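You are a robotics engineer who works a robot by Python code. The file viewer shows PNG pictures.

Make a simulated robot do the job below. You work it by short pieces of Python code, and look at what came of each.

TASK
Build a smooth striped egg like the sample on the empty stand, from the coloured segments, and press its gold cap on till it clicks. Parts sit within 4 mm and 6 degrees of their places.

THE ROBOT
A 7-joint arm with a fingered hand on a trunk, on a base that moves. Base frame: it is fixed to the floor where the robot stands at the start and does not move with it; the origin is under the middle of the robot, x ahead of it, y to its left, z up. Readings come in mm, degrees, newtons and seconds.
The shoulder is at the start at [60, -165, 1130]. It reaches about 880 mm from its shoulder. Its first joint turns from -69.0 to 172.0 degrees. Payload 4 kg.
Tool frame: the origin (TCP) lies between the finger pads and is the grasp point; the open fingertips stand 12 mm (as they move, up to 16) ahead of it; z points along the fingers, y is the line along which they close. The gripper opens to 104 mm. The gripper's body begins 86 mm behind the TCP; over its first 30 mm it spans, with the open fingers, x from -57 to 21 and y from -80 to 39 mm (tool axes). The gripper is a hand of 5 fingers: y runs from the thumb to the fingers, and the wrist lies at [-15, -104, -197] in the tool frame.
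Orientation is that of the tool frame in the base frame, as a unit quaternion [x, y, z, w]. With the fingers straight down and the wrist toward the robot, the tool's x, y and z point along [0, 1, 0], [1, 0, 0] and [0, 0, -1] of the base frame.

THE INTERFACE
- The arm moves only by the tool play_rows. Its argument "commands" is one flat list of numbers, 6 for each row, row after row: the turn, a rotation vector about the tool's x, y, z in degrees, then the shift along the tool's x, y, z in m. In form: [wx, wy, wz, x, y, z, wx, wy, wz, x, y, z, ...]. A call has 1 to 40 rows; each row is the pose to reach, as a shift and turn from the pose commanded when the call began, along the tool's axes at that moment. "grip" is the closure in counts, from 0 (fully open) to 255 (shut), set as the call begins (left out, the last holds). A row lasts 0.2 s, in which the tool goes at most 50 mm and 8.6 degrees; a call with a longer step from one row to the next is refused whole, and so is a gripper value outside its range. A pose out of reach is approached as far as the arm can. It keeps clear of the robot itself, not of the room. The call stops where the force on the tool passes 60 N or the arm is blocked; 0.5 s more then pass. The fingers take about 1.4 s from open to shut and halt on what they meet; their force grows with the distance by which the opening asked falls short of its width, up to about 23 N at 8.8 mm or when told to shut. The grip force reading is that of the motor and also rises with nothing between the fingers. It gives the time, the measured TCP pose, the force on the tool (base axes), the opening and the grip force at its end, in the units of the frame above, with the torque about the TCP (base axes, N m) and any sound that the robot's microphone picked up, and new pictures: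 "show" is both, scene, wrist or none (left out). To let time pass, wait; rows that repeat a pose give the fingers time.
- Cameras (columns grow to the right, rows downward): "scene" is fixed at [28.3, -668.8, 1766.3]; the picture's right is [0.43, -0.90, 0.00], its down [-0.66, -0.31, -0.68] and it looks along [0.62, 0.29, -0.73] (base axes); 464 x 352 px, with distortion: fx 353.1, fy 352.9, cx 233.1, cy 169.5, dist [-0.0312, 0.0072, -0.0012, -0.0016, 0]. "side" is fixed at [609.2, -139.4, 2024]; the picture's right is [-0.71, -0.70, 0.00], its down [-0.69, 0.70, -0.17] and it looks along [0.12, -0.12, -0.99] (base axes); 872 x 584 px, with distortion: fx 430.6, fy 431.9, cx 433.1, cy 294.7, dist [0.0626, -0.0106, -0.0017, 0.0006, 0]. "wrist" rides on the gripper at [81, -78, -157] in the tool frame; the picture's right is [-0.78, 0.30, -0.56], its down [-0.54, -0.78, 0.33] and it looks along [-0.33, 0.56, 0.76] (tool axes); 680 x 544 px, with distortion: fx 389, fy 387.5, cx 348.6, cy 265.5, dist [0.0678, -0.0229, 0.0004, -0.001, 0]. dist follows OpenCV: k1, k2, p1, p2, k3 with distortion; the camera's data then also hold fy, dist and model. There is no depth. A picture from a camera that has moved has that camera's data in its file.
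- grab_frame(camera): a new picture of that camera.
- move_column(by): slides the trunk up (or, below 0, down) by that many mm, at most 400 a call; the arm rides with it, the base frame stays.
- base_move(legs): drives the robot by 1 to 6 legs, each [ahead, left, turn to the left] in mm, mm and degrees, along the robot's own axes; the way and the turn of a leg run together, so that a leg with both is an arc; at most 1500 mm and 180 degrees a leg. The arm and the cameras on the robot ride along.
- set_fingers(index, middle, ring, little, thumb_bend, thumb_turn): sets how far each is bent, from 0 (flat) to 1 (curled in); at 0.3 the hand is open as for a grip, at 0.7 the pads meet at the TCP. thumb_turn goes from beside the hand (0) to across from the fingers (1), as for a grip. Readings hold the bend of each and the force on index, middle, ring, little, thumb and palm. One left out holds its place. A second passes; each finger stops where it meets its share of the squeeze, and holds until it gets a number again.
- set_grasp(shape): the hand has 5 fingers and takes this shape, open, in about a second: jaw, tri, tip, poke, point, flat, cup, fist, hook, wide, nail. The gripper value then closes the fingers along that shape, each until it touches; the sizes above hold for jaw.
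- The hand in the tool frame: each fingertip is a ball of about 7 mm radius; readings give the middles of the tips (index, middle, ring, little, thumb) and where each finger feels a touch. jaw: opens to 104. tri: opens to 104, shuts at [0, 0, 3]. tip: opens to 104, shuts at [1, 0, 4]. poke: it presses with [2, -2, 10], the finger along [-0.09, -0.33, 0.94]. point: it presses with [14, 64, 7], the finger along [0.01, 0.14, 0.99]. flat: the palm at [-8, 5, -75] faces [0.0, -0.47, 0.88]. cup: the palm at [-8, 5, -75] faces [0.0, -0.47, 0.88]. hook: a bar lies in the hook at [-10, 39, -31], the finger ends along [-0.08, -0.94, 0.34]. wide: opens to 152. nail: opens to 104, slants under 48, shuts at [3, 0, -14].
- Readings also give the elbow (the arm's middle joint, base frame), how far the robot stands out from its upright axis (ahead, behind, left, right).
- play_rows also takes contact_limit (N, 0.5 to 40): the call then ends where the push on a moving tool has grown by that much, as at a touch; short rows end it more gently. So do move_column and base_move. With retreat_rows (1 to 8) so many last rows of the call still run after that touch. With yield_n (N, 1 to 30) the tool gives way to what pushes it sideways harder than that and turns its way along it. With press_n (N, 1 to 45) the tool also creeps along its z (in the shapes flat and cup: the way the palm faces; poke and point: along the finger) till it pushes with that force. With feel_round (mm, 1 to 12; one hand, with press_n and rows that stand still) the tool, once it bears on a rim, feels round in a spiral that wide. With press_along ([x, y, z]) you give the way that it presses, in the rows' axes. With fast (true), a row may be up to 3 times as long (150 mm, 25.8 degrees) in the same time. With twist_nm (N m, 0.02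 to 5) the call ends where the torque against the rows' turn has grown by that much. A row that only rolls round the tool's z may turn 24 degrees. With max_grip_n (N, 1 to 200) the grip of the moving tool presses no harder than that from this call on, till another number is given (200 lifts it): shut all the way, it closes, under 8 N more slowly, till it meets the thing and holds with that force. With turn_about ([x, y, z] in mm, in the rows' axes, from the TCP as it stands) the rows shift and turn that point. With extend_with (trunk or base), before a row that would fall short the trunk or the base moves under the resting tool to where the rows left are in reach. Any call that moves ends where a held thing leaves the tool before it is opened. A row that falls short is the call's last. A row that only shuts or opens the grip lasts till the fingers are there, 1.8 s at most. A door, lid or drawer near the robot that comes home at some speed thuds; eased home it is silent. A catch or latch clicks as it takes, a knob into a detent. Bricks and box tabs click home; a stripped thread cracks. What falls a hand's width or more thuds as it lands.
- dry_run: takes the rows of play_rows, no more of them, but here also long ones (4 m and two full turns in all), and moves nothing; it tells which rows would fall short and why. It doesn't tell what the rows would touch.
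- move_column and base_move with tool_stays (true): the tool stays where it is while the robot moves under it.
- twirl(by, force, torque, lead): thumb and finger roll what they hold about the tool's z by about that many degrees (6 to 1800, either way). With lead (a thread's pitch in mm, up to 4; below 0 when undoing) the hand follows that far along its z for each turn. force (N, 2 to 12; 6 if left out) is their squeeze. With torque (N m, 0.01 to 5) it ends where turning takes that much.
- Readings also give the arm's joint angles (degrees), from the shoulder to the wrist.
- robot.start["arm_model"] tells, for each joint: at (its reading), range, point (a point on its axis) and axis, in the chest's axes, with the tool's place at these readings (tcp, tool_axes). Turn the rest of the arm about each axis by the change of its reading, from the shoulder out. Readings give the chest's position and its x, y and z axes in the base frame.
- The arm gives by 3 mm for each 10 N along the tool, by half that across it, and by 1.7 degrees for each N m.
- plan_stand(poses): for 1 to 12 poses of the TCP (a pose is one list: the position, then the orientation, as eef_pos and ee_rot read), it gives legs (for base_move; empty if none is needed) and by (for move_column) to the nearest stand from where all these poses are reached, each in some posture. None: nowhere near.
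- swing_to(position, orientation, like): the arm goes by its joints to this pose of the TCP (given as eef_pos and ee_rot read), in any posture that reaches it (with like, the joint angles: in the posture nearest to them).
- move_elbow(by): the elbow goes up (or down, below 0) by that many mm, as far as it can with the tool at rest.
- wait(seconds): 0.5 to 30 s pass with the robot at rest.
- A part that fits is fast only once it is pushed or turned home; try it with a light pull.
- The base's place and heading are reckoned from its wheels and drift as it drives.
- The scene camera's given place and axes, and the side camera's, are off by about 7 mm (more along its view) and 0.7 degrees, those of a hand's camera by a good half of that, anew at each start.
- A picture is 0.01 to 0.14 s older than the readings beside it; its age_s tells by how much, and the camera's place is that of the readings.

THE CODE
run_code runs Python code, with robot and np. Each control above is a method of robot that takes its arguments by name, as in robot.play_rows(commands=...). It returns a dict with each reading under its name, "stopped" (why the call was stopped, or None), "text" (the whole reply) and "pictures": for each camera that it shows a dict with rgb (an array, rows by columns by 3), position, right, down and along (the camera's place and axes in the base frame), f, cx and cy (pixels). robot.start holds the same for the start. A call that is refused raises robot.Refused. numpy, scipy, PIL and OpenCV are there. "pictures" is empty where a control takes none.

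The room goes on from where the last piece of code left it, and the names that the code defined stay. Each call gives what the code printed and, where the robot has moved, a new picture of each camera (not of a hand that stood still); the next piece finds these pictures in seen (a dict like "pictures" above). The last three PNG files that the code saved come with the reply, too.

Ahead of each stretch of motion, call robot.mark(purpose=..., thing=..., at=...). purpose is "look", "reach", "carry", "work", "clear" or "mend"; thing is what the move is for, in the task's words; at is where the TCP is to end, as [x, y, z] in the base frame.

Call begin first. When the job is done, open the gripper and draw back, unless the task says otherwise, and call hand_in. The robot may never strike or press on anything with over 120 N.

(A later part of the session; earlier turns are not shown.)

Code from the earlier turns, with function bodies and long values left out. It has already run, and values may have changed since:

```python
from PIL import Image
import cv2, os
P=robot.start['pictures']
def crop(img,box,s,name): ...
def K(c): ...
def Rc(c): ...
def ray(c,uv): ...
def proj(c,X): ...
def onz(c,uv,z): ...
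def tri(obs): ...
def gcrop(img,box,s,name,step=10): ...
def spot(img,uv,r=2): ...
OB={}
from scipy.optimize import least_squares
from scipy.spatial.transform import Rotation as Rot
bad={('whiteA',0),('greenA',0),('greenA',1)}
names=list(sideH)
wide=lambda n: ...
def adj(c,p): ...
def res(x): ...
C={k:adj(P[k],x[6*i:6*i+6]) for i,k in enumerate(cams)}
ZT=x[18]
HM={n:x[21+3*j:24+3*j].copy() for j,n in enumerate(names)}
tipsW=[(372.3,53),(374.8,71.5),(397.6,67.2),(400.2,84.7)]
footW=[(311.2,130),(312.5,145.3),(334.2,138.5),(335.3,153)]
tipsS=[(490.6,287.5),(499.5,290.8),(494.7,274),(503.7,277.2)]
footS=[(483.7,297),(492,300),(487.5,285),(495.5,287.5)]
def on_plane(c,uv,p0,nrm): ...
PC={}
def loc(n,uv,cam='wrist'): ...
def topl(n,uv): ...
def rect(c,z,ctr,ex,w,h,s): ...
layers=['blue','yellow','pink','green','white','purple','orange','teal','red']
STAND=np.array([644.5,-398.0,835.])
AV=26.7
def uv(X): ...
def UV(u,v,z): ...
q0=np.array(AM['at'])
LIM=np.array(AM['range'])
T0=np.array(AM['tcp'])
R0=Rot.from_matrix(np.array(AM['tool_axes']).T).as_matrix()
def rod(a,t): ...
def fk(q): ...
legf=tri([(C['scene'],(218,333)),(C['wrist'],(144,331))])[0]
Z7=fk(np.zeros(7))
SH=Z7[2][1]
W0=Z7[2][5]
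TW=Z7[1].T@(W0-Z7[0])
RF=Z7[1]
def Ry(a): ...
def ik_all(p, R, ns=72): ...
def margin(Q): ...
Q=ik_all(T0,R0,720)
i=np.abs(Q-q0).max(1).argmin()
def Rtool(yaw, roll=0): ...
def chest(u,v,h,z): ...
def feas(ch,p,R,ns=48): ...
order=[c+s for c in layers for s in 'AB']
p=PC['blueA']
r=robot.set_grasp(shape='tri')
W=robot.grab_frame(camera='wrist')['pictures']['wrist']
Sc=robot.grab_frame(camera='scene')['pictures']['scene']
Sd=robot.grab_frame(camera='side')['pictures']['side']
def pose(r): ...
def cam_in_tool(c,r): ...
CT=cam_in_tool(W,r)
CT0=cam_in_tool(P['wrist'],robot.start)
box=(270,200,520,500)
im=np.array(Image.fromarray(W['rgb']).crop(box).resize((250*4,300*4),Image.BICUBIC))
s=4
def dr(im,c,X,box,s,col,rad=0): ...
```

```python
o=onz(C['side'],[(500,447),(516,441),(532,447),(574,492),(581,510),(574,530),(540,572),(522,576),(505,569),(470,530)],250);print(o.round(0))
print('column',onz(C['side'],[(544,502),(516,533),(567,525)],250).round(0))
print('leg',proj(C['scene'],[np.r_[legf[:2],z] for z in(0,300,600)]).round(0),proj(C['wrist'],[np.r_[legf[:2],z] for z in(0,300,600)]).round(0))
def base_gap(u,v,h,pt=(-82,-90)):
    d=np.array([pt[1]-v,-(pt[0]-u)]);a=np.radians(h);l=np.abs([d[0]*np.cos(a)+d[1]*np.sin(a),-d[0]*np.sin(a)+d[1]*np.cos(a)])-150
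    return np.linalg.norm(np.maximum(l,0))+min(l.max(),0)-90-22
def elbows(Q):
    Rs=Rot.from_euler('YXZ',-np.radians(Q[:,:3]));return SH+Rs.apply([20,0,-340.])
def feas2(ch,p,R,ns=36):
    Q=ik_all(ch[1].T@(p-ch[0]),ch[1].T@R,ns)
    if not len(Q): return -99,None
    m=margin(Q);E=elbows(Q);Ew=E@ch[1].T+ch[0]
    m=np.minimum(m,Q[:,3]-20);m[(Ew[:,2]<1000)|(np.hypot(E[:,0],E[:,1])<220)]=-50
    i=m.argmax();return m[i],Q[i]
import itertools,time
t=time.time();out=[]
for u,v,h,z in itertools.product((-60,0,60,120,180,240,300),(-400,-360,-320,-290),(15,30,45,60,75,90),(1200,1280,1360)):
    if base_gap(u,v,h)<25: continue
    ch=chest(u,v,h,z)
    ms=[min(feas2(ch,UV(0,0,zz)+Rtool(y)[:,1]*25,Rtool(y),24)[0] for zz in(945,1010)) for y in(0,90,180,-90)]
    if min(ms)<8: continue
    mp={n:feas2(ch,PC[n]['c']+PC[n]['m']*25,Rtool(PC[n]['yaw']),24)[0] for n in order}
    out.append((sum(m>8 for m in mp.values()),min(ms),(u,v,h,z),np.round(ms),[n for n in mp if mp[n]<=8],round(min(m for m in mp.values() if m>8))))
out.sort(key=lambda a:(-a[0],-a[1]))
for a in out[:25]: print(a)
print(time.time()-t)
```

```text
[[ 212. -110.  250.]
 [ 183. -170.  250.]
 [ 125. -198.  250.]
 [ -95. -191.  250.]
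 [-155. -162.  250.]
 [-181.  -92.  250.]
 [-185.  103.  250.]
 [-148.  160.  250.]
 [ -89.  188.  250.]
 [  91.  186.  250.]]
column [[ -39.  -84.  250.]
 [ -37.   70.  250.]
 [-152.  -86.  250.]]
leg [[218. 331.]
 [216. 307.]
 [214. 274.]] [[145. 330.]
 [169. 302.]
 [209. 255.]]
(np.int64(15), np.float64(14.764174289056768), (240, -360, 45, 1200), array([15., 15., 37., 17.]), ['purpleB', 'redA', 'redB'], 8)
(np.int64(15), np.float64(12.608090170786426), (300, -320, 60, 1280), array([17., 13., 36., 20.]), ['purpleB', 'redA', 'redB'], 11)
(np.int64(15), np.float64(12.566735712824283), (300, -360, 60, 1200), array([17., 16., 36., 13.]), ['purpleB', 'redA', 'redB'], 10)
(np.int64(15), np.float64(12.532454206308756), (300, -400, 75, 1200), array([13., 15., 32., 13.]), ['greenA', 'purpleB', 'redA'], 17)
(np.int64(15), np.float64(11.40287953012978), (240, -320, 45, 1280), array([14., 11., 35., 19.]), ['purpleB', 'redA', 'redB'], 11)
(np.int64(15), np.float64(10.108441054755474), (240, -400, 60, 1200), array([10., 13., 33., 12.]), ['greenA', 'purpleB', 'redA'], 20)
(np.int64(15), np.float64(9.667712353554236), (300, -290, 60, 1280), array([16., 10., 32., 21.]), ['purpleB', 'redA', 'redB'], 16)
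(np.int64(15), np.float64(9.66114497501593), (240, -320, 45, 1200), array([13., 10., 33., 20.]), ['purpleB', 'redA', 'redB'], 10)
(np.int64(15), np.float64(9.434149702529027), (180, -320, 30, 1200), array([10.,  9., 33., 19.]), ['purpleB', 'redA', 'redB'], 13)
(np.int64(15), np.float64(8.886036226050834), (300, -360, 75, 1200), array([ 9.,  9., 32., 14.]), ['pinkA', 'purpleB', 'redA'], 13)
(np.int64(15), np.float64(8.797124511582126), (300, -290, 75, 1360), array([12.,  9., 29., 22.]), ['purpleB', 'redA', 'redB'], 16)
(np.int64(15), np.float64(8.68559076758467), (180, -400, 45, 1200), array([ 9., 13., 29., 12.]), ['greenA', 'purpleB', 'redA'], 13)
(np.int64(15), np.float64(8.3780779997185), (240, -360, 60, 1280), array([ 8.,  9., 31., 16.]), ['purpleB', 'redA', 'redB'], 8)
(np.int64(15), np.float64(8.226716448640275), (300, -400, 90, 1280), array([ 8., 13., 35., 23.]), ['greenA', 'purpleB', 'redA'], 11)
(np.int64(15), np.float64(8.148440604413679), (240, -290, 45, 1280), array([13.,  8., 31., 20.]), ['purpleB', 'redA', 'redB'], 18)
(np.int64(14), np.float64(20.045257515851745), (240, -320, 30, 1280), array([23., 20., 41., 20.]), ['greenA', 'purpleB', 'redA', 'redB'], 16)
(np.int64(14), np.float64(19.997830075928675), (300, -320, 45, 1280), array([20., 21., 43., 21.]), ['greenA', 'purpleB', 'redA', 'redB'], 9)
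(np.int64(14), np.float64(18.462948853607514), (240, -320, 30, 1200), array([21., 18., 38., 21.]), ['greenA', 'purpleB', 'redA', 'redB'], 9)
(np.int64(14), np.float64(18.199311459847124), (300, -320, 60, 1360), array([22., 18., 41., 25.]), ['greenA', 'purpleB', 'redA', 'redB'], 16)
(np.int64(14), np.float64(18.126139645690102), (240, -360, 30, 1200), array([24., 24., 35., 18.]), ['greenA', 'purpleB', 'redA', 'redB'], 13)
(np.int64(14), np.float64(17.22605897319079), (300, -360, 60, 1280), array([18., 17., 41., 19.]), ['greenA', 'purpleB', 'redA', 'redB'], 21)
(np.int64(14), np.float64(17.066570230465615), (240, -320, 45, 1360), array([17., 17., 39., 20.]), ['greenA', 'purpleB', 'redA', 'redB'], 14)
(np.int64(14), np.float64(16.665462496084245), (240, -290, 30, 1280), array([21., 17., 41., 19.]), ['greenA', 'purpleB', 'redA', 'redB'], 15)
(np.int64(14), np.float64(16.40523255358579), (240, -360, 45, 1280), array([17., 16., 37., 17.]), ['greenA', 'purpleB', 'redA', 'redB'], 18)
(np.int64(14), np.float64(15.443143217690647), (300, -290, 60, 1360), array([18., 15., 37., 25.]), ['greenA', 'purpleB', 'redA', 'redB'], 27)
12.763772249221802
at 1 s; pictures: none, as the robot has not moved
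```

```python
np.set_printoptions(suppress=True,linewidth=160)
def best(ch,p,R,ns=72,neg=True):
    Q=ik_all(ch[1].T@(p-ch[0]),ch[1].T@R,ns)
    if not len(Q): return None
    Q=Q[Q[:,5]<0] if neg else Q[Q[:,5]>0]
    m=margin(Q);i=m.argmax();return Q[i].round(0),round(m[i]),(elbows(Q[i:i+1])[0]@ch[1].T+ch[0]).round(0)
B1=(255,-325,45,1250);ch=chest(*B1);print(base_gap(*B1[:3]))
for y in range(-180,181,30): print(y,best(ch,UV(0,0,990)+Rtool(y)[:,1]*25,Rtool(y)),best(ch,UV(0,0,990)+Rtool(y)[:,1]*25,Rtool(y),neg=False))
for n in order:
    a=(ch,PC[n]['c']+PC[n]['m']*25,Rtool(PC[n]['yaw']));print(n,round(PC[n]['yaw']),best(*a),best(*a,neg=False))
```

```text
142.46507883870515
-180 (array([  89.,   42., -100.,  106.,  123.,  -70.,  -80.]), 38, array([ 925., -579., 1244.])) (array([  94.,   41., -107.,  106.,  -53.,   67.,   98.]), 38, array([ 922., -575., 1265.]))
-150 (array([  96.,   33., -109.,  102.,  129.,  -82., -106.]), 33, array([ 894., -541., 1275.])) (array([  96.,   33., -109.,  102.,  -51.,   82.,   74.]), 33, array([ 894., -541., 1275.]))
-120 (array([ 105.,   24., -120.,  101.,  130.,  -88., -132.]), 27, array([ 852., -510., 1324.])) (array([ 105.,   24., -120.,  101.,  -50.,   88.,   48.]), 27, array([ 852., -510., 1324.]))
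-90 (array([ 107.,   19., -122.,  104.,  120.,  -94., -152.]), 20, array([ 828., -496., 1337.])) (array([ 107.,   19., -122.,  104.,  -60.,   94.,   28.]), 21, array([ 828., -496., 1337.]))
-60 (array([  96.,   23., -107.,  110.,   97., -110., -168.]), 4, array([ 849., -498., 1276.])) (array([ 111.,   16., -125.,  110.,  -73.,   94.,    9.]), 21, array([ 811., -492., 1357.]))
-30 (array([ 128.,    3., -141.,  119.,  102.,  -70.,  168.]), 4, array([ 730., -502., 1445.])) (array([ 112.,   17., -125.,  119.,  -90.,   92.,  -10.]), 22, array([ 816., -498., 1364.]))
0 (array([ 115.,   20., -128.,  127.,   72.,  -85.,  151.]), 17, array([ 832., -513., 1375.])) (array([ 115.,   20., -128.,  127., -108.,   85.,  -29.]), 17, array([ 832., -513., 1375.]))
30 (array([ 118.,   26., -133.,  133.,   54.,  -71.,  130.]), 11, array([ 855., -540., 1387.])) (array([ 118.,   26., -133.,  133., -126.,   71.,  -50.]), 11, array([ 855., -540., 1387.]))
60 (array([ 119.,   34., -136.,  134.,   42.,  -53.,  104.]), 10, array([ 892., -577., 1379.])) (array([ 119.,   34., -136.,  134., -138.,   53.,  -76.]), 10, array([ 892., -577., 1379.]))
90 (array([ 115.,   44., -132.,  130.,   52.,  -35.,   61.]), 14, array([ 929., -613., 1344.])) (array([ 115.,   44., -132.,  130., -128.,   35., -119.]), 14, array([ 929., -613., 1344.]))
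120 (array([ 105.,   49., -120.,  123.,   93.,  -32.,   -7.]), 21, array([ 946., -625., 1301.])) (array([  28.,   26.,  -24.,  123., -117.,   98.,  159.]), 13, array([ 823., -656.,  985.]))
150 (array([ 103.,   45., -117.,  114.,  123.,  -45.,  -57.]), 30, array([ 936., -603., 1296.])) (array([ 103.,   45., -117.,  114.,  -57.,   45.,  123.]), 30, array([ 936., -603., 1296.]))
180 (array([  89.,   42., -100.,  106.,  123.,  -70.,  -80.]), 38, array([ 925., -579., 1244.])) (array([  94.,   41., -107.,  106.,  -53.,   67.,   98.]), 38, array([ 922., -575., 1265.]))
blueA -94 (array([ 56.,  10., 115., 104., -65., -48.,  21.]), 32, array([ 799., -534., 1059.])) (array([ -13.,  105.,  -62.,  104., -115.,   49.,  -12.]), 40, array([ 964., -846., 1319.]))
blueB 166 (array([ 63.,  16., -90.,  71., 105., -62., -77.]), 39, array([ 803., -507., 1101.])) (array([ 63.,  16., -90.,  71., -75.,  62., 103.]), 39, array([ 803., -507., 1101.]))
yellowA -179 (array([  73.,   53., -108.,   64.,  124.,  -82., -136.]), 33, array([ 952., -648., 1181.])) (array([  73.,   53., -108.,   64.,  -56.,   82.,   44.]), 33, array([ 952., -648., 1181.]))
yellowB 71 (array([-30.,   9.,  33., 127.,  50., -78., -46.]), 17, array([ 651., -931.,  953.])) (array([ -30.,    9.,   33.,  127., -130.,   78.,  134.]), 17, array([ 651., -931.,  953.]))
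pinkA 24 (array([  21.,  102., -127.,  126.,  -65.,  -60.,  157.]), 15, array([ 949., -901., 1299.])) (array([131.,  80., 114., 126., 119.,  72., -16.]), 18, array([ 973., -835., 1273.]))
pinkB -4 (array([  72.,   13., -105.,   64.,   45.,  -78.,  115.]), 36, array([ 797., -483., 1144.])) (array([  75.,   13., -110.,   64., -131.,   76.,  -63.]), 33, array([ 795., -478., 1156.]))
greenA -72 (array([  75.,   23., -117.,   31.,   81.,  -84.,  132.]), 29, array([ 846., -512., 1157.])) (array([  75.,   23., -117.,   31.,  -99.,   84.,  -48.]), 29, array([ 846., -512., 1157.]))
greenB 31 (array([ 61.,  11., -89.,  74.,  25., -74.,  90.]), 34, array([ 774., -500., 1085.])) (array([  78.,    7., -117.,   74., -137.,   64.,  -74.]), 27, array([ 765., -460., 1171.]))
whiteA 177 (array([  70.,   17.,  118.,   86., -104.,  -87.,  123.]), 28, array([ 845., -520., 1134.])) (array([ -5.,  94., -48.,  86., -56.,  71.,  23.]), 44, array([ 967., -859., 1260.]))
whiteB 104 (array([-17.,   6.,  14., 125.,  44., -93., -61.]), 19, array([ 652., -855.,  922.])) (array([ -17.,    6.,   14.,  125., -136.,   93.,  119.]), 19, array([ 652., -855.,  922.]))
purpleA 179 (array([  54.,   71.,  -86.,   70.,  114.,  -87., -144.]), 28, array([ 972., -766., 1177.])) (array([  71.,   71., -110.,   70.,  -57.,   82.,   33.]), 33, array([ 977., -749., 1202.]))
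purpleB -132 None None
orangeA -86 (array([  70.,   63., -105.,   66.,   69.,  -84.,  143.]), 29, array([ 969., -707., 1187.])) (array([  75.,   62., -115.,   66., -107.,   81.,  -36.]), 32, array([ 970., -698., 1199.]))
orangeB -85 (array([  72.,   45., -105.,   56.,   73.,  -91.,  148.]), 24, array([ 930., -608., 1168.])) (array([  78.,   43., -118.,   56.,  -98.,   86.,  -31.]), 29, array([ 928., -595., 1188.]))
tealA 101 (array([-39.,  27.,  41., 113.,  79., -84., -79.]), 27, array([ 744., -986., 1012.])) (array([-28., 107., -48., 113.,  37.,  23.,  10.]), 31, array([ 969., -819., 1322.]))
tealB 23 (array([  68.,   49., -105.,  105.,   25.,  -67.,  103.]), 39, array([ 941., -637., 1157.])) (array([  87.,   42., -132.,  105., -151.,   59.,  -61.]), 13, array([ 927., -585., 1225.]))
redA 1 None None
redB -31 None None
at 1 s; pictures: none, as the robot has not moved
```

```python
last=r
def rows_to(p0,R0_,poses):
    out=[]
    for p,R in poses:
        out+=list(np.degrees(Rot.from_matrix(R0_.T@R).as_rotvec()))+list(R0_.T@(np.array(p)-p0)/1000)
    return [float(a) for a in out]
def chest_now(r): return np.array(r['chest position']),np.array(r['chest axes']).T
def yaw_of(R): return (np.degrees(np.arctan2(R[1,1],R[0,1]))-AV+180)%360-180
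def seg(p0,y0,p1,y1,step=60):
    n=max(1,int(np.ceil(abs(y1-y0)/step)));return [(p0+(p1-p0)*i/n,y0+(y1-y0)*i/n) for i in range(1,n+1)]
def emulate(B,way):
    ch=chest(*B);cn=chest_now(last);p0,R_=pose(last)
    M=cn[1]@ch[1].T
    ps=M.T@(p0-cn[0])+ch[0];ys=yaw_of(M.T@R_);L=[];idx=[]
    for j,(p,y) in enumerate(way):
        s=seg(ps,ys,p,y);L+=s;idx+=[j]*len(s);ps,ys=p,y
    poses=[(M@(p-ch[0])+cn[0],M@Rtool(y)) for p,y in L]
    d=robot.dry_run(commands=rows_to(p0,R_,poses))
    return d['text'].split('\nfingertips')[0],idx
def slotp(y,z): return UV(0,0,z)+Rtool(y)[:,1]*25
def pickp(n,z): return np.r_[(PC[n]['c']+PC[n]['m']*25)[:2],z]
def cyc(n,y,ys): return [(pickp(n,1000),y),(pickp(n,815),y),(pickp(n,1000),y),(slotp(ys,1010),ys),(slotp(ys,945),ys)]
t=time.time()
for n,y,ys in[('blueA',-94,0),('blueA',266,180),('blueB',166,180),('blueB',166,0)]:
    print(n,y,ys,emulate(B1,cyc(n,y,ys)),time.time()-t)
```

```text
blueA -94 0 ('would fall short: row 3, 5, 6, 7, 8 (row 3: joint 1, 6 at its end (1 is at the shoulder); short by 25.0 mm and 12.0 degrees; another posture of the arm reaches the last pose; with extend_with the robot looks for a place from which the rows are in reach)', [0, 0, 0, 1, 2, 3, 3, 4]) 0.5931293964385986
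blueA 266 180 ('would fall short: row 2, 3, 4, 6, 9 (row 2: joint 1, 6 at its end (1 is at the shoulder); short by 25.0 mm and 17.0 degrees; another posture of the arm reaches the last pose; with extend_with the robot looks for a place from which the rows are in reach)', [0, 0, 0, 0, 1, 2, 3, 3, 4]) 1.8184566497802734
blueB 166 180 ('would fall short: row 3, 4, 5, 6, 7 (row 3: joint 1, 2 at its end (1 is at the shoulder); short by 89.0 mm and 19.0 degrees; another posture of the arm reaches the last pose; with extend_with the robot looks for a place from which the rows are in reach)', [0, 0, 0, 1, 2, 3, 4]) 2.4053704738616943
blueB 166 0 ('would fall short: row 3, 4, 5, 6, 7, 8, 9 (row 3: joint 1, 2 at its end (1 is at the shoulder); short by 89.0 mm and 19.0 degrees; another posture of the arm reaches the last pose; with extend_with the robot looks for a place from which the rows are in reach)', [0, 0, 0, 1, 2, 3, 3, 3, 4]) 3.170107126235962
at 1 s; pictures: scene, wrist, side
```

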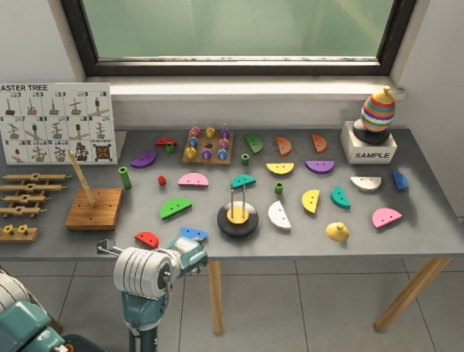

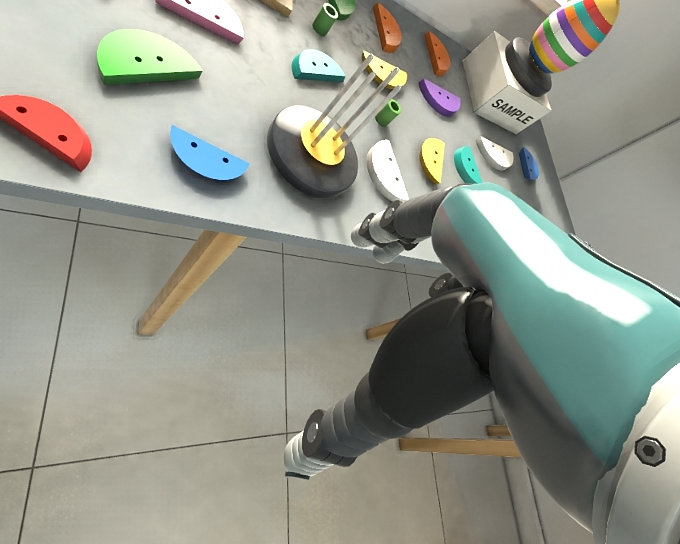

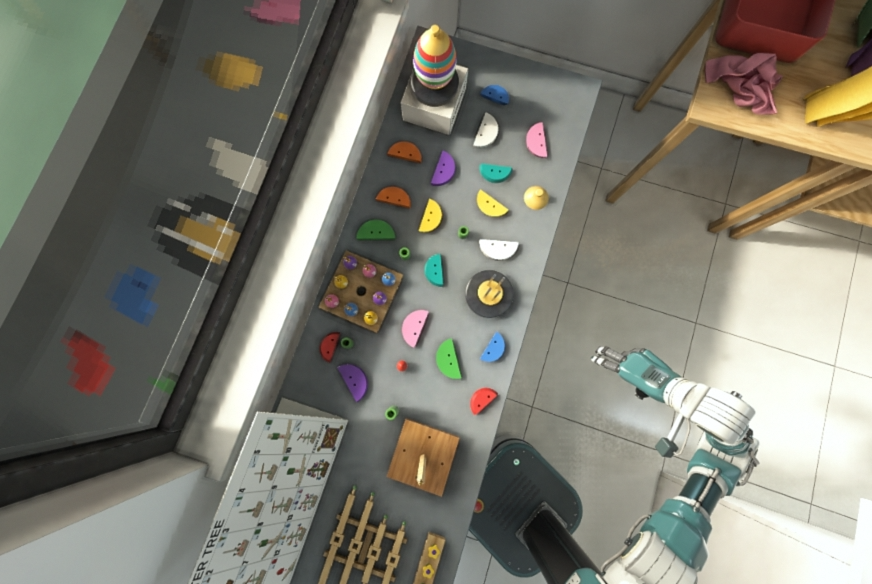

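```python
import re
def fails(t):
    if 'every row' in t: return []
    m=re.search(r'row ([\d, ]+)',t);return [int(a) for a in m.group(1).replace(',',' ').split()]
def sweep(x,y,dz,sg):
    cn=chest_now(last);p0,R_=pose(last);p=cn[0]+[x,y,dz]
    ys=[0]+[sg*a for a in range(20,281,20)]
    d=robot.dry_run(commands=rows_to(p0,R_,[(p,Rtool(a-AV)) for a in ys]))
    f=fails(d['text']);return ''.join('x' if i+1 in f else '.' for i in range(len(ys))),re.findall(r'\(row \d+: ([^;(]*)',d['text'])
t=time.time()
for dz in(-260,-435):
  for x,y in[(400,100),(400,-150),(400,-400),(550,-150),(250,-500),(550,50)]:
    a=sweep(x,y,dz,1);b=sweep(x,y,dz,-1);print(dz,x,y,b[0][::-1],'|',a[0],b[1],a[1])
print(time.time()-t)
```

```text
-260 400 100 xxxxxxxxxxxxxxx | xxxxxxxxxxxxxxx ['joint 4 at its end '] ['joint 4 at its end ']
-260 400 -150 ....xxxxxxxxxxx | xx........xxxxx ['joint 4 at its end '] ['joint 4 at its end ']
-260 400 -400 .....x......... | ............... ['joint 2, 7 at its end '] []
-260 550 -150 .xxxxxxxxxxx... | ......xxxxxxxxx ['joint 1, 2 at its end '] ['joint 1, 5 at its end ']
-260 250 -500 ...xxxxx....... | ........xxxxx.. ['joint 1, 6 at its end '] ['joint 1, 6 at its end ']
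-260 550 50 xxxxxxxxxxxxxxx | xxxxxxxxxxxxxxx ['joint 1, 2 at its end '] ['joint 1, 2 at its end ']
-435 400 100 xxxxxxxxxxxxxxx | xxxxx.....xxxxx ['joint 4 at its end '] ['joint 4 at its end ']
-435 400 -150 ....xxxxx.....x | x.........xxxx. ['joint 4 at its end '] ['joint 4 at its end ']
-435 400 -400 ............... | ............... [] []
-435 550 -150 ............... | ............... [] []
-435 250 -500 ............... | .........xxxxxx [] ['joint 7 at its end ']
-435 550 50 xxxxxxxxxxxxxxx | xxxxxxxxxxxxxxx ['joint 1, 2 at its end '] ['joint 1, 2 at its end ']
31.465166568756104
at 1 s; pictures: scene, wrist, side
```

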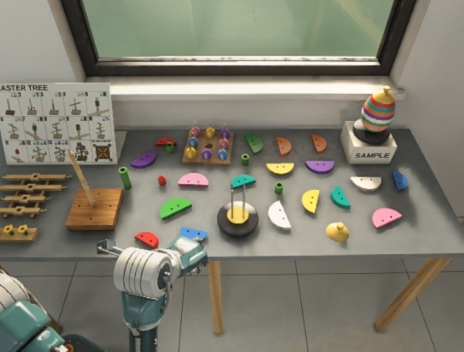

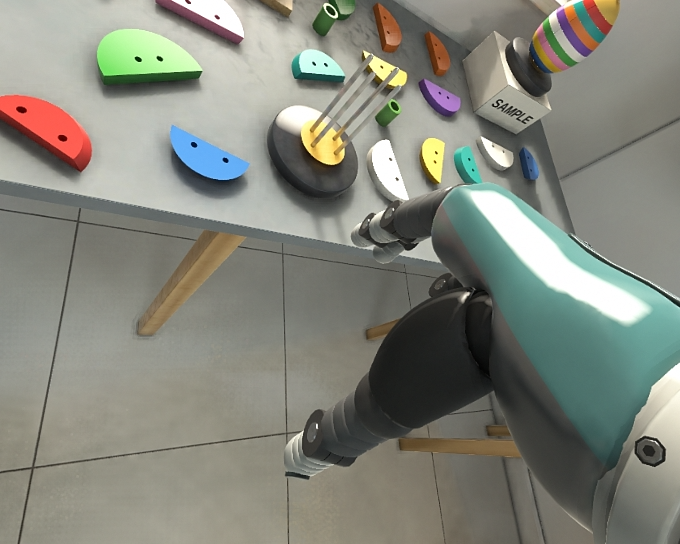

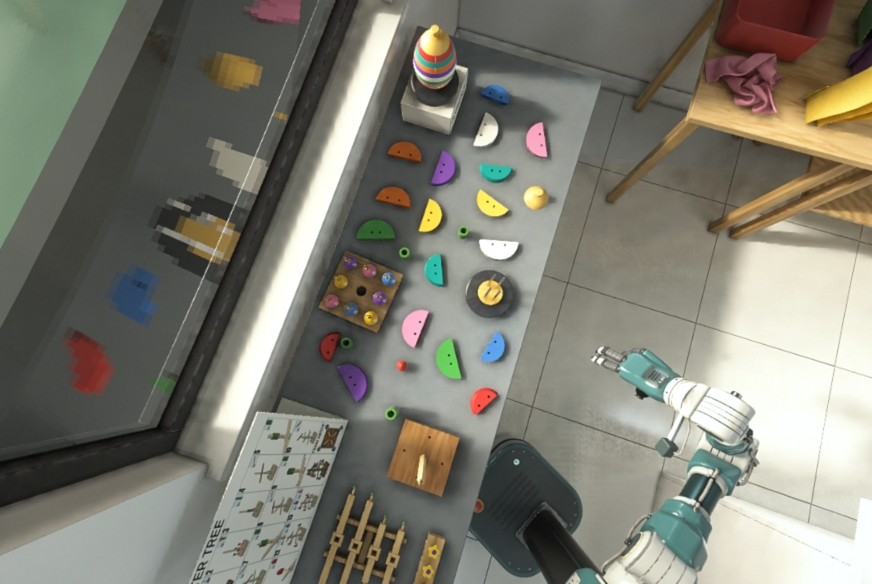

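```python
def score(Q,ch):
    m=margin(Q);E=elbows(Q);Ew=E@ch[1].T+ch[0]
    m=np.minimum(m,Q[:,3]-15);m=np.minimum(m,np.abs(Q[:,1]-90)+5)
    m[(Ew[:,2]<1000)|(np.hypot(E[:,0],E[:,1])<230)]=-50
    return m
def fam(ch,p,R,ns=36):
    Q=ik_all(ch[1].T@(p-ch[0]),ch[1].T@R,ns)
    if len(Q): Q=Q[(Q[:,1]<88)&(Q[:,2]<0)]
    if not len(Q): return -99,-99
    m=score(Q,ch);return [round(max(m[s],default=-99)) for s in(Q[:,5]<0,Q[:,5]>0)]
RS=[n for n in order if n not in('purpleB','redA','redB')]
t=time.time();out=[]
for u,v,h,z in itertools.product((0,50,100,150,200,250,300),(-400,-370,-340,-310,-280),(-15,0,15,30,45),(1150,1210,1270)):
    if base_gap(u,v,h)<20: continue
    ch=chest(u,v,h,z)
    ms=[np.min([fam(ch,slotp(y,zz),Rtool(y),24) for zz in(945,1000)],0) for y in(0,90,180,-90)]
    s=min(max(a) for a in ms)
    if s<8: continue
    mp={n:fam(ch,pickp(n,815),Rtool(PC[n]['yaw']),24) for n in RS}
    out.append((sum(max(m)>8 for m in mp.values()),s,(u,v,h,z),[int(max(a)) for a in ms],{n:max(m) for n,m in mp.items() if max(m)<=15}))
out.sort(key=lambda a:(-a[0],-a[1]))
for a in out[:25]: print(a)
print(time.time()-t)
```

```text
(13, np.int64(19), (250, -340, 30, 1270), [25, 24, 39, 19], {'pinkA': -50, 'pinkB': 15, 'greenA': -99, 'greenB': 15, 'orangeB': 11})
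(13, np.int64(18), (150, -370, 15, 1150), [18, 22, 33, 18], {'blueA': 15, 'yellowA': 15, 'pinkA': -50, 'greenA': -99, 'whiteA': 13, 'purpleA': 12})
(13, np.int64(15), (150, -340, 15, 1150), [15, 17, 37, 20], {'blueA': 14, 'pinkA': -99, 'greenA': 6, 'whiteA': 15, 'tealA': 13})
(13, np.int64(15), (150, -340, 15, 1210), [15, 17, 37, 19], {'pinkA': -50, 'greenA': -99})
(13, np.int64(14), (200, -340, 15, 1150), [24, 24, 34, 14], {'blueA': 15, 'blueB': 13, 'pinkA': -50, 'pinkB': 11, 'greenA': -99, 'greenB': 10, 'whiteA': 15})
(13, np.int64(14), (200, -340, 15, 1210), [24, 24, 33, 14], {'blueB': 12, 'pinkA': -50, 'pinkB': 9, 'greenA': -99, 'greenB': 9, 'orangeB': 12})
(13, np.int64(14), (200, -310, 15, 1150), [21, 20, 34, 14], {'blueA': 14, 'blueB': 13, 'yellowB': 11, 'pinkA': -50, 'pinkB': 11, 'greenA': 5, 'greenB': 9, 'whiteB': 14})
(13, np.int64(13), (200, -310, 15, 1210), [21, 20, 34, 13], {'blueB': 12, 'pinkA': -50, 'pinkB': 10, 'greenA': -99, 'greenB': 9})
(13, np.int64(10), (100, -370, 15, 1150), [10, 16, 33, 20], {'pinkA': -99, 'greenA': -99, 'whiteA': 13, 'purpleA': 12})
(13, np.int64(10), (100, -370, 15, 1210), [10, 16, 33, 19], {'pinkA': -99, 'greenA': -99, 'purpleA': 14, 'orangeB': 15})
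(13, np.int64(8), (100, -340, 15, 1270), [8, 13, 35, 20], {'pinkA': -99, 'greenA': -99})
(12, np.int64(19), (200, -370, 30, 1270), [19, 21, 39, 20], {'blueA': 15, 'pinkA': -50, 'greenA': -99, 'orangeB': 1})
(12, np.int64(19), (250, -310, 30, 1270), [24, 20, 42, 19], {'blueA': 8, 'pinkA': -50, 'greenA': -99, 'greenB': 15})
(12, np.int64(18), (150, -370, 15, 1210), [18, 22, 36, 20], {'yellowA': 15, 'pinkA': -50, 'greenA': -99, 'purpleA': 15, 'orangeA': 14, 'orangeB': -99})
(12, np.int64(17), (250, -280, 30, 1270), [21, 17, 41, 18], {'blueA': -50, 'pinkA': -50, 'greenA': 7, 'greenB': 13, 'tealA': 10})
(12, np.int64(16), (150, -340, 15, 1270), [16, 19, 37, 18], {'pinkA': -50, 'greenA': -99, 'orangeB': 7})
(12, np.int64(13), (200, -370, 15, 1150), [27, 29, 31, 13], {'blueB': 13, 'yellowA': 13, 'pinkA': -50, 'pinkB': 10, 'greenA': -99, 'greenB': 11, 'whiteA': 14, 'orangeB': -99})
(12, np.int64(13), (200, -310, 30, 1270), [15, 13, 36, 22], {'blueA': -50, 'pinkA': -50, 'greenA': 12, 'tealA': -50})
(12, np.int64(9), (200, -280, 30, 1270), [13, 9, 32, 23], {'blueA': -50, 'pinkA': -50, 'tealA': -50})
(11, np.int64(20), (250, -340, 30, 1210), [25, 23, 36, 20], {'blueA': -50, 'pinkA': -50, 'greenA': -99, 'tealA': -50})
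(11, np.int64(20), (300, -340, 45, 1270), [20, 23, 43, 21], {'blueA': -50, 'pinkA': -50, 'greenA': -99, 'whiteA': 15, 'tealA': -50})
(11, np.int64(19), (250, -310, 30, 1210), [23, 19, 39, 19], {'blueA': -50, 'yellowB': 12, 'pinkA': -50, 'greenA': 5, 'whiteA': 15, 'tealA': -50})
(11, np.int64(18), (250, -370, 30, 1270), [23, 28, 37, 18], {'yellowA': 2, 'pinkA': -50, 'pinkB': 12, 'greenA': -99, 'orangeA': 14, 'orangeB': -99})
(11, np.int64(18), (250, -310, 30, 1150), [23, 19, 39, 18], {'blueA': -50, 'yellowB': -50, 'pinkA': -50, 'whiteA': 11, 'whiteB': 10, 'tealA': -50})
(11, np.int64(17), (200, -340, 30, 1270), [17, 17, 40, 21], {'blueA': -99, 'pinkA': -50, 'greenA': -99, 'tealA': -50})
9.518641233444214
at 1 s; pictures: none, as the robot has not moved
```

```python
def bestF(ch,p,R,neg,famonly=True,ns=72):
    Q=ik_all(ch[1].T@(p-ch[0]),ch[1].T@R,ns)
    if len(Q): Q=Q[(Q[:,5]<0)==neg]
    if len(Q) and famonly: Q=Q[(Q[:,1]<88)&(Q[:,2]<0)]
    if not len(Q): return None
    m=score(Q,ch);i=m.argmax();return Q[i].round(0).astype(int),round(m[i])
B1=(190,-325,20,1230);ch=chest(*B1);print(base_gap(*B1[:3]))
for y in range(-180,181,45): print(y,bestF(ch,slotp(y,990),Rtool(y),True),bestF(ch,slotp(y,990),Rtool(y),False))
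for n in RS:
    a=(ch,pickp(n,815),Rtool(PC[n]['yaw']));print(n,round(PC[n]['yaw']),bestF(*a,True),bestF(*a,False))
a=(ch,pickp('pinkA',815),Rtool(PC['pinkA']['yaw']));print(bestF(*a,True,False),bestF(*a,False,False))
```

```text
53.786998246389714
-180 (array([ 88,  20, -95, 102, 124, -79, -84]), 36) (array([  96,   19, -105,  102,  -48,   72,   91]), 42)
-135 (array([ 107,    5, -116,   97,  136,  -86, -129]), 28) (array([ 107,    5, -116,   97,  -44,   86,   51]), 28)
-90 (array([ 105,    1, -112,  101,  117, -100, -157]), 15) (array([ 112,   -2, -119,  101,  -58,   93,   19]), 21)
-45 (array([ 134,  -16, -132,  113,  115,  -68,  164]), 7) (array([ 114,   -2, -117,  113,  -82,   92,   -9]), 21)
0 (array([ 129,   -4, -128,  126,   78,  -66,  147]), 18) (array([ 129,   -4, -128,  126, -102,   66,  -33]), 18)
45 (array([ 130,    5, -134,  132,   47,  -44,  122]), 12) (array([ 130,    5, -134,  132, -133,   44,  -58]), 12)
90 (array([ 119,   22, -128,  126,   63,  -23,   51]), 18) (array([ 119,   22, -128,  126, -117,   23, -129]), 18)
135 (array([ 104,   26, -114,  114,  125,  -40,  -49]), 30) (array([ 104,   26, -114,  114,  -55,   40,  131]), 30)
180 (array([ 88,  20, -95, 102, 124, -79, -84]), 36) (array([  96,   19, -105,  102,  -48,   72,   91]), 42)
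blueA -94 (array([-18,  72,  -4,  98,  39, -93, 128]), 22) (array([ -18,   72,   -4,   98, -141,   93,  -52]), 22)
blueB 166 (array([ 61,  -3, -91,  69,  99, -72, -80]), 20) (array([ 61,  -3, -91,  69, -81,  72, 100]), 20)
yellowA -179 (array([  81,   25, -119,   52,  129,  -88, -143]), 27) (array([  81,   25, -119,   52,  -51,   88,   37]), 27)
yellowB 71 (array([ -4,  72, -30, 123,  63, -37, -13]), 21) (array([ -18,   47,   -2,  123, -119,   61,  150]), 21)
pinkA 24 (array([ 152, -180, -119,  125,   55,  -86,  -50]), -50) (array([ 152, -180, -119,  125, -125,   86,  130]), -50)
pinkB -4 (array([ 63,  -6, -89,  61,  27, -83,  98]), 17) (array([  67,   -6,  -97,   61, -145,   81,  -77]), 17)
greenA -72 None None
greenB 31 (array([ 58,  -7, -91,  75,  22, -75,  79]), 16) (array([  67,   -8, -102,   75, -149,   71,  -92]), 15)
whiteA 177 (array([  56,   71,  -83,   78,  102,  -96, -153]), 19) (array([  82,   69, -119,   78,  -67,   87,   24]), 26)
whiteB 104 (array([  75,   56, -118,  122,   71,  -26,  -17]), 22) (array([  29,   56,  -62,  122, -111,   51,  148]), 22)
purpleA 179 (array([  78,   44, -112,   58,  119,  -92, -151]), 21) (array([  81,   43, -118,   58,  -57,   90,   28]), 25)
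orangeA -86 (array([  79,   35, -113,   54,   70,  -84,  134]), 31) (array([  79,   35, -113,   54, -110,   84,  -46]), 31)
orangeB -85 (array([  80,   16, -120,   44,   81,  -87,  138]), 27) (array([  80,   16, -120,   44,  -99,   87,  -42]), 27)
tealA 101 (array([-20,  66,   0, 107,  98, -65, -77]), 29) (array([-20,  66,   0, 107, -82,  65, 103]), 29)
tealB 23 (array([  71,   31, -105,  102,   28,  -65,   90]), 42) (array([  90,   22, -130,  102, -147,   55,  -70]), 17)
(array([ -7, 109, -76, 125, -65, -34, 151]), 19) (array([142,  65, 126, 125, 114,  47, -20]), 19)
at 1 s; pictures: none, as the robot has not moved
```

```python
print('other table feet',uv(onz(C['side'],[(610,200),(637,110),(712,230),(735,236)],0)).round(0))
print('other table corner',uv(onz(C['side'],[(688,120),(872,165)],750)).round(0))
print('wall foot',uv(onz(C['side'],[(605,98),(680,117)],0)).round(0))
print('sample top',tri([(C['side'],(435,29.5)),(C['scene'],(386.5,87.5))]))
SAMP=tri([(C['side'],(435,29.5)),(C['scene'],(386.5,87.5))])[0];print(uv(SAMP))
print('pole top',tri([(C['side'],(421.5,483)),(C['scene'],(71,153))]))
print('cap knob',tri([(C['side'],(539,192)),(C['scene'],(339.5,225))]))
def arc_leg(b0,b1):
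    th=np.radians(b1[2]-b0[2]);d=np.array([b1[1]-b0[1],-(b1[0]-b0[0])]);a=np.radians(b0[2])+th/2
    k=1/np.sinc(th/2/np.pi);return [float(k*(d[0]*np.cos(a)+d[1]*np.sin(a))),float(k*(-d[0]*np.sin(a)+d[1]*np.cos(a))),float(b1[2]-b0[2])]
def arc_pts(b0,leg,n=20):
    out=[];u,v,h=b0
    for i in range(n):
        a=np.radians(h+leg[2]/n/2);v+=(leg[0]*np.cos(a)-leg[1]*np.sin(a))/n;u-=(leg[0]*np.sin(a)+leg[1]*np.cos(a))/n;h+=leg[2]/n;out.append((u,v,h))
    return out
def base_now(r):
    x,y,h=r['robot x, y, heading'];return (*uv([x,y,0]),h-AV)
b0=base_now(last);leg=arc_leg(b0,(195,-330,20));print(b0,leg)
print([(round(a[0]),round(a[1]),round(base_gap(*a))) for a in arc_pts(b0,leg)])
```

```text
other table feet [[  792.  -482.]
 [ 1284.  -486.]
 [  788.  -972.]
 [  791. -1078.]]
other table corner [[ 728. -430.]
 [ 736. -970.]]
wall foot [[1301. -318.]
 [1308. -694.]]
sample top (array([1168.22988114, -705.54885616, 1092.50772996]), [array([ 0., -0.]), array([0., 0.])])
[510.07713435 329.69774695]
pole top (array([ 467.2911354 ,   38.74746995, 1079.9084365 ]), [array([-0.1, -2.2]), array([-1.6,  0.1])])
cap knob (array([ 746.11187285, -707.99974916,  837.39708549]), [array([-0. ,  0.1]), array([ 0.1, -0. ])])
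(np.float64(-644.7863453199703), np.float64(-395.3397765073936), -26.8) [118.29053825289311, -858.0893148057045, 46.8]
[(-604, -409, 293), (-562, -420, 265), (-520, -430, 238), (-477, -438, 212), (-434, -444, 188), (-391, -449, 166), (-348, -452, 146), (-305, -453, 129), (-261, -452, 116), (-218, -450, 105), (-175, -445, 95), (-132, -439, 86), (-89, -432, 78), (-47, -422, 72), (-5, -411, 67), (36, -398, 63), (77, -384, 60), (117, -367, 58), (156, -349, 58), (195, -330, 61)]
at 1 s; pictures: none, as the robot has not moved
```

```python
VIEWS=[dict(cam=P['wrist'],r=robot.start,stand=0),dict(cam=W,r=last,stand=0)]
robot.mark(purpose='reach',thing='blue segment',at=[float(a) for a in pickp('blueA',815).round(0)])
r=robot.move_column(by=100);print(r['stopped'],r['eef_pos'],r['chest position'])
r=robot.base_move(legs=[leg]);print(r['text']);last=r;print(base_now(r))
```

```text
None [309.1, -412.0, 1143.7] [0.9, -5.0, 1230.4]
time: 9.0
eef_pos: [945.3, -777.5, 1144.3]
ee_rot: [0.368, 0.93, -0.002, -0.001]
force: [0.1, 0.5, -0.9]
torque: [-0.02, 0.02, 0.01]
width: 102.0
finger_force: 0.1
shape: tri
bend: [0.31, 0.3, 0.95, 0.96, 0.3, 0.97]
finger forces: [0.0, 0.1, 0.0, 0.0, 0.1, 0.0]
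fingertips: [[8.7, 58.2, 3.0], [-9.9, 58.7, 4.2], [-24.6, -7.3, -55.4], [-36.3, -7.9, -62.3], [-0.7, -59.9, 2.3]]
joint angles: [-18.7, 60.9, 69.0, 130.0, 83.6, -107.6, 12.8]
elbow: [788.1, -1029.7, 1088.4]
trunk travel left (down, up): [-725.0, 185.0]
robot x, y, heading: [431.1, -719.2, 46.9]
stands out: [385.0, 240.0, 240.0, 542.0]
chest position: [436.7, -723.5, 1229.7]
chest axes: [[0.6841, 0.7294, -0.0008], [-0.7294, 0.6841, 0.0048], [0.004, -0.0027, 1.0]]
cut short: leg 1
(np.float64(191.06621562626916), np.float64(-334.9667166245865), 20.2)
at 9 s; pictures: scene, wrist, side
```

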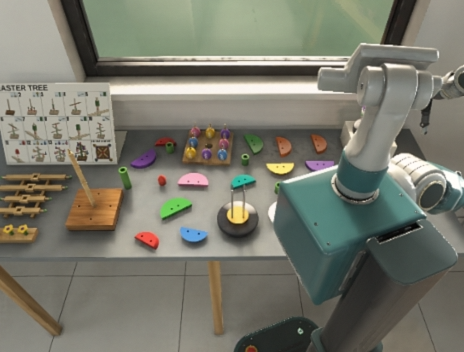

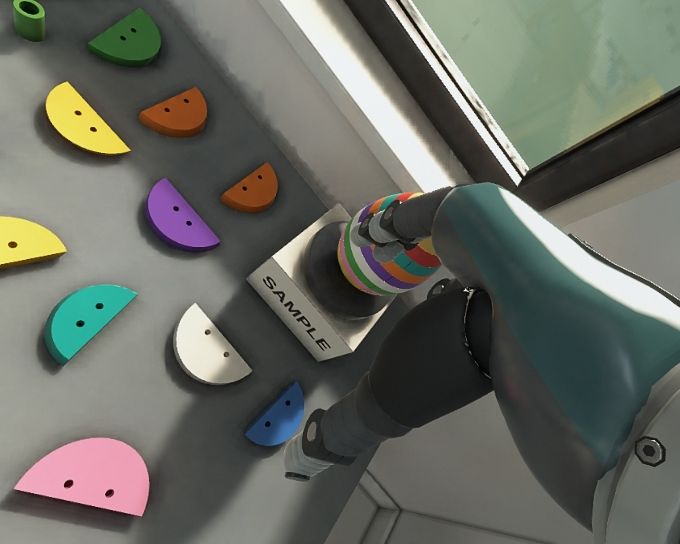

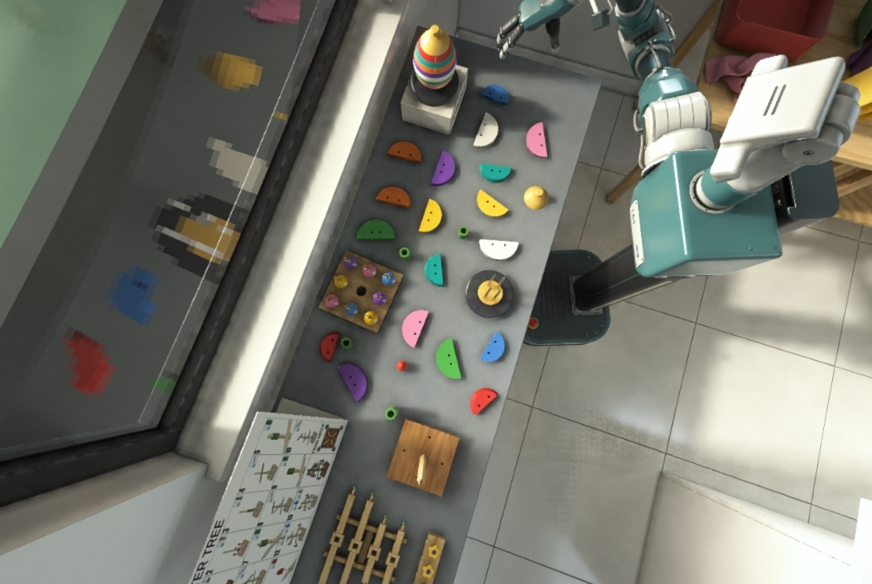

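```python
print(r['stopped'])
def holes_of(n):
    p=PC[n];t=np.cross(p['m'],[0,0,1]);c=p['c']+p['m']*p['off'];return np.array([c-t*p['half'],c+t*p['half']])
def blob(img,uv0,rpx,search=0):
    g=img.astype(np.float32).sum(2)
    u,v=uv0
    if search:
        dog=cv2.GaussianBlur(g,(0,0),rpx*.6)/cv2.GaussianBlur(g,(0,0),rpx*1.6)
        yy,xx=np.mgrid[:g.shape[0],:g.shape[1]];dog[np.hypot(xx-u,yy-v)>search]=9
        v,u=np.unravel_index(dog.argmin(),g.shape)
    R=int(rpx*1.5+4)
    for it in range(3):
        ui,vi=int(round(u)),int(round(v))
        if ui<R or vi<R or ui>=g.shape[1]-R or vi>=g.shape[0]-R: return None
        w=g[vi-R:vi+R+1,ui-R:ui+R+1];yy,xx=np.mgrid[vi-R:vi+R+1,ui-R:ui+R+1];d=np.hypot(xx-u,yy-v)
        bg=np.median(w[(d>rpx*1.3+1)&(d<rpx*1.3+3.5)]);fg=np.percentile(w[d<rpx*1.1],25)
        a=np.clip(((bg-w)/(bg-fg+1e-6)-.2)/.5,0,1)*(d<=rpx*1.3+1)
        if a.sum()<2: return None
        u,v=(a*xx).sum()/a.sum(),(a*yy).sum()/a.sum()
    return np.array([u,v]),a.sum(),(bg-fg)/bg
W=seen['wrist']
im=W['rgb'].copy();im=np.array(Image.fromarray(im).resize((1360,1088),Image.BICUBIC))
for n in names:
    dr(im,W,holes_of(n),(0,0),2,(255,0,0),4)
Image.fromarray(im).save('a.png')
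```

```text
None
at 9 s; pictures: a.png
```

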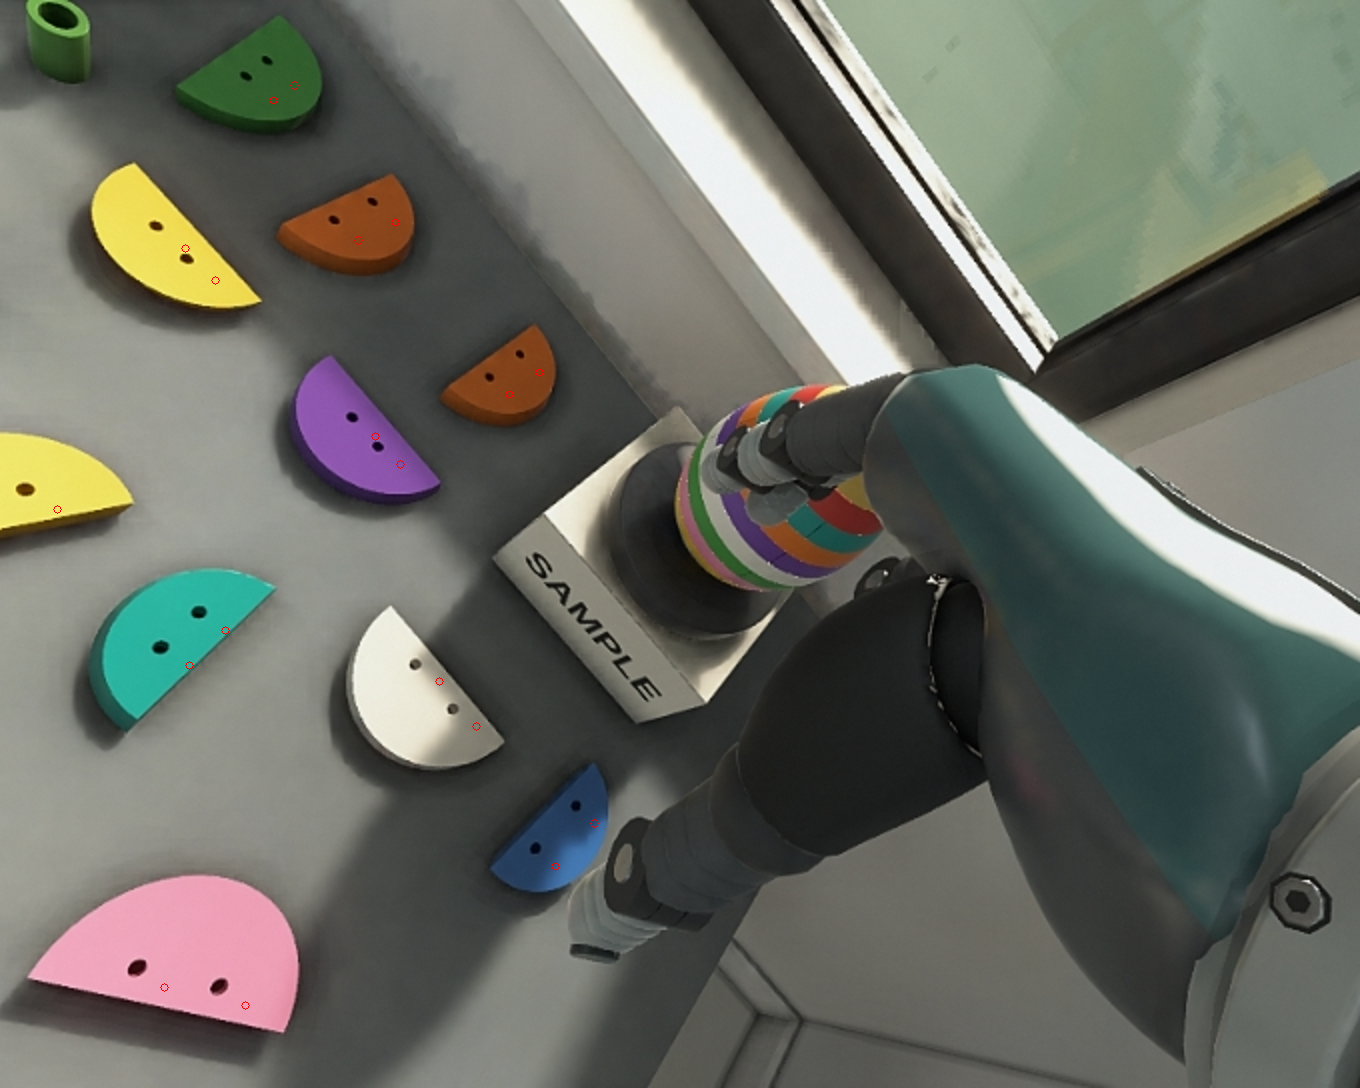

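```python
def Rz(a): return rod(np.array([0,0,1.]),np.radians(a))
def cadj(c,p):
    # correction in the camera's own axes
    M=Rc(c);c=dict(c);c['position']=c['position']+M.T@p[:3];M=Rot.from_rotvec(np.radians(p[3:6])).as_matrix().T@M
    c['right'],c['down'],c['along']=M;return c
def ctrans(c,R,t):
    c=dict(c);c['position']=R@c['position']+t
    for k in('right','down','along'): c[k]=R@c[k]
    return c
def Dmat(d):
    # odometry -> world
    R=Rz(d[2]);return R,STAND-R@STAND+[d[0],d[1],0]
EST=dict(side=x[0:6].copy(),scene=x[6:12].copy(),he=np.zeros(6),zt=ZT,rod=np.array([*STAND[:2],AV,971.,835.]),D={0:np.zeros(3),1:np.zeros(3)})
def rod_pts(rd,top=True):
    a=np.radians(rd[2]);v_=np.array([np.cos(a),np.sin(a)]);u_=np.array([v_[1],-v_[0]])
    return np.array([np.r_[rd[:2]+u_*i*18+v_*j*12,rd[3] if top else rd[4]] for i,j in[(-1,1),(-1,-1),(1,1),(1,-1)]])
def hpt(hm,n,i,zt):
    s=36 if wide(n) else 24;return np.array([hm[0]+(i-.5)*s*np.cos(hm[2]),hm[1]+(i-.5)*s*np.sin(hm[2]),zt])
VIEWS=[dict(cam=P['wrist'],stand=0,obs={k:o['wrist'] for k,o in OB.items() if 'wrist' in o},e=np.zeros(6))]
for i in range(4): VIEWS[0]['obs']['tip',i]=np.array(tipsW[i]);VIEWS[0]['obs']['foot',i]=np.array(footW[i])
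FIX={k:{kk:o[k] for kk,o in OB.items() if k in o} for k in('side','scene')}
for i in range(4): FIX['side']['tip',i]=np.array(tipsS[i]);FIX['side']['foot',i]=np.array(footS[i])
def point(key,HM_,zt,rd):
    if key[0]=='tip': return rod_pts(rd)[key[1]]
    if key[0]=='foot': return rod_pts(rd,False)[key[1]]
    return hpt(HM_[key[0]],key[0],key[1],zt)
def wcam(c,stand,e=None):
    c=cadj(c,EST['he'])
    if e is not None: c=cadj(c,e)
    return ctrans(c,*Dmat(EST['D'][stand]))
from scipy.sparse import lil_matrix
def bundle(verbose=True):
    sts=[s for s in EST['D'] if s]
    x0=np.r_[EST['side'],EST['scene'],EST['he'],EST['zt'],EST['rod'],np.concatenate([HM[n] for n in names]),np.concatenate([EST['D'][s] for s in sts]),np.concatenate([v['e'] for v in VIEWS])]
    o1=24+54;o2=o1+3*len(sts)
    def unpack(x): return {n:x[24+3*j:27+3*j] for j,n in enumerate(names)},{0:np.zeros(3),**{s:x[o1+3*j:o1+3*j+3] for j,s in enumerate(sts)}}
    allk=[(n,i) for n in names for i in(0,1)]+[(a,i) for a in('tip','foot') for i in range(4)]
    def res(x,per=False):
        H,D=unpack(x);r=[x[0:3]/5,x[3:6]/.45,x[6:9]/5,x[9:12]/.45,x[12:15]/2.5,x[15:18]/.3];pv=[]
        PT={(n,i):hpt(H[n],n,i,x[18]) for n in names for i in(0,1)}
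        for a,tp in(('tip',True),('foot',False)):
            for i,X in enumerate(rod_pts(x[19:24],tp)): PT[a,i]=X
        for i,k in enumerate(('side','scene')):
            ks=list(FIX[k]);w=np.array([.6 if(a in bad or a[0] in('tip','foot')) else .15 for a in ks])
            r.append(((proj(adj(P[k],x[6*i:6*i+6]),[PT[a] for a in ks])-[FIX[k][a] for a in ks])/w[:,None]).ravel())
        for j,v in enumerate(VIEWS):
            e=x[o2+6*j:o2+6*j+6];c=ctrans(cadj(cadj(v['cam'],x[12:18]),e),*Dmat(D[v['stand']]))
            ks=list(v['obs']);w=np.array([.6 if a[0] in('tip','foot') else .3 for a in ks])
            d=proj(c,[PT[a] for a in ks])-[v['obs'][a] for a in ks];pv.append(d)
            r+=[(d/w[:,None]).ravel(),e[:3]/.5,e[3:]/.1]
        return pv if per else np.concatenate(r)
    S=least_squares(res,x0,loss='soft_l1',x_scale='jac',max_nfev=15);x=S.x;H,D=unpack(x)
    EST.update(side=x[:6],scene=x[6:12],he=x[12:18],zt=x[18],rod=x[19:24],D=D)
    for j,v in enumerate(VIEWS): v['e']=x[o2+6*j:o2+6*j+6]
    for n in names:
        HM[n]=H[n].copy();p=PC[n];m=np.array([-np.sin(H[n][2]),np.cos(H[n][2]),0]);m*=np.sign(m@p['m'])
        p['m']=m;p['c']=np.r_[H[n][:2],x[18]]-m*p['off'];p['yaw']=(np.degrees(np.arctan2(m[1],m[0]))-AV+180)%360-180
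    for k in('side','scene'): C[k]=adj(P[k],EST[k])
    if verbose:
        sd=np.sqrt(np.diag(np.linalg.pinv(S.jac.T@S.jac)))
        print('he',EST['he'].round(2),'+-',sd[12:18].round(2),'zt',round(x[18],2),'+-',sd[18].round(2),'rod',x[19:24].round(2),'D',{s:D[s].round(2) for s in sts})
        print('view rms',[round(float(np.sqrt((d**2).mean())),2) for d in res(x,True)][-8:],'last e',VIEWS[-1]['e'].round(2))
GONE=set()
def find_holes(c,stand,search=6,shift=(0,0),only=None):
    cw=wcam(c,stand);obs={}
    for n in names:
        if n in GONE or(only and n not in only): continue
        for i in(0,1):
            X=hpt(HM[n],n,i,EST['zt']);dz=(X-cw['position'])@cw['along']
            if dz<50 or np.linalg.norm(X-cw['position'])>1.7*dz: continue
            q=proj(cw,X)[0]+shift
            if not(12<q[0]<668 and 12<q[1]<532) or HANDMASK[int(q[1]),int(q[0])]: continue
            rp=3.3*389/dz;b=blob(c['rgb'],q,rp,search)
            if b and b[2]>.3 and .3<b[1]/(np.pi*rp*rp)<1.6: obs[n,i]=b[0]
    return obs
HANDMASK=np.zeros((544,680),np.uint8)
cv2.fillPoly(HANDMASK,[np.array([(345,225),(440,178),(500,175),(680,280),(680,544),(580,544),(490,395),(400,440),(315,490),(278,480),(290,400),(360,360),(375,290),(345,255)])],1)
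obs=find_holes(W,1,search=5,shift=(-12.3,-10))
VIEWS.append(dict(cam=W,stand=1,obs=obs,e=np.zeros(6)));print(len(obs))
bundle()
VIEWS[-1]['obs']=find_holes(W,1,search=3);print(len(VIEWS[-1]['obs']));bundle()
print({k:np.round(cam_in_tool(W,last)[k],4) for k in('position','right','down','along')})
```

```text
Traceback (most recent call last):
  File "code19", line 14, in <module>
    EST=dict(side=x[0:6].copy(),scene=x[6:12].copy(),he=np.zeros(6),zt=ZT,rod=np.array([*STAND[:2],AV,971.,835.]),D={0:np.zeros(3),1:np.zeros(3)})
                  ~^^^^^
TypeError: 'int' object is not subscriptable
at 9 s; pictures: none, as the robot has not moved
```

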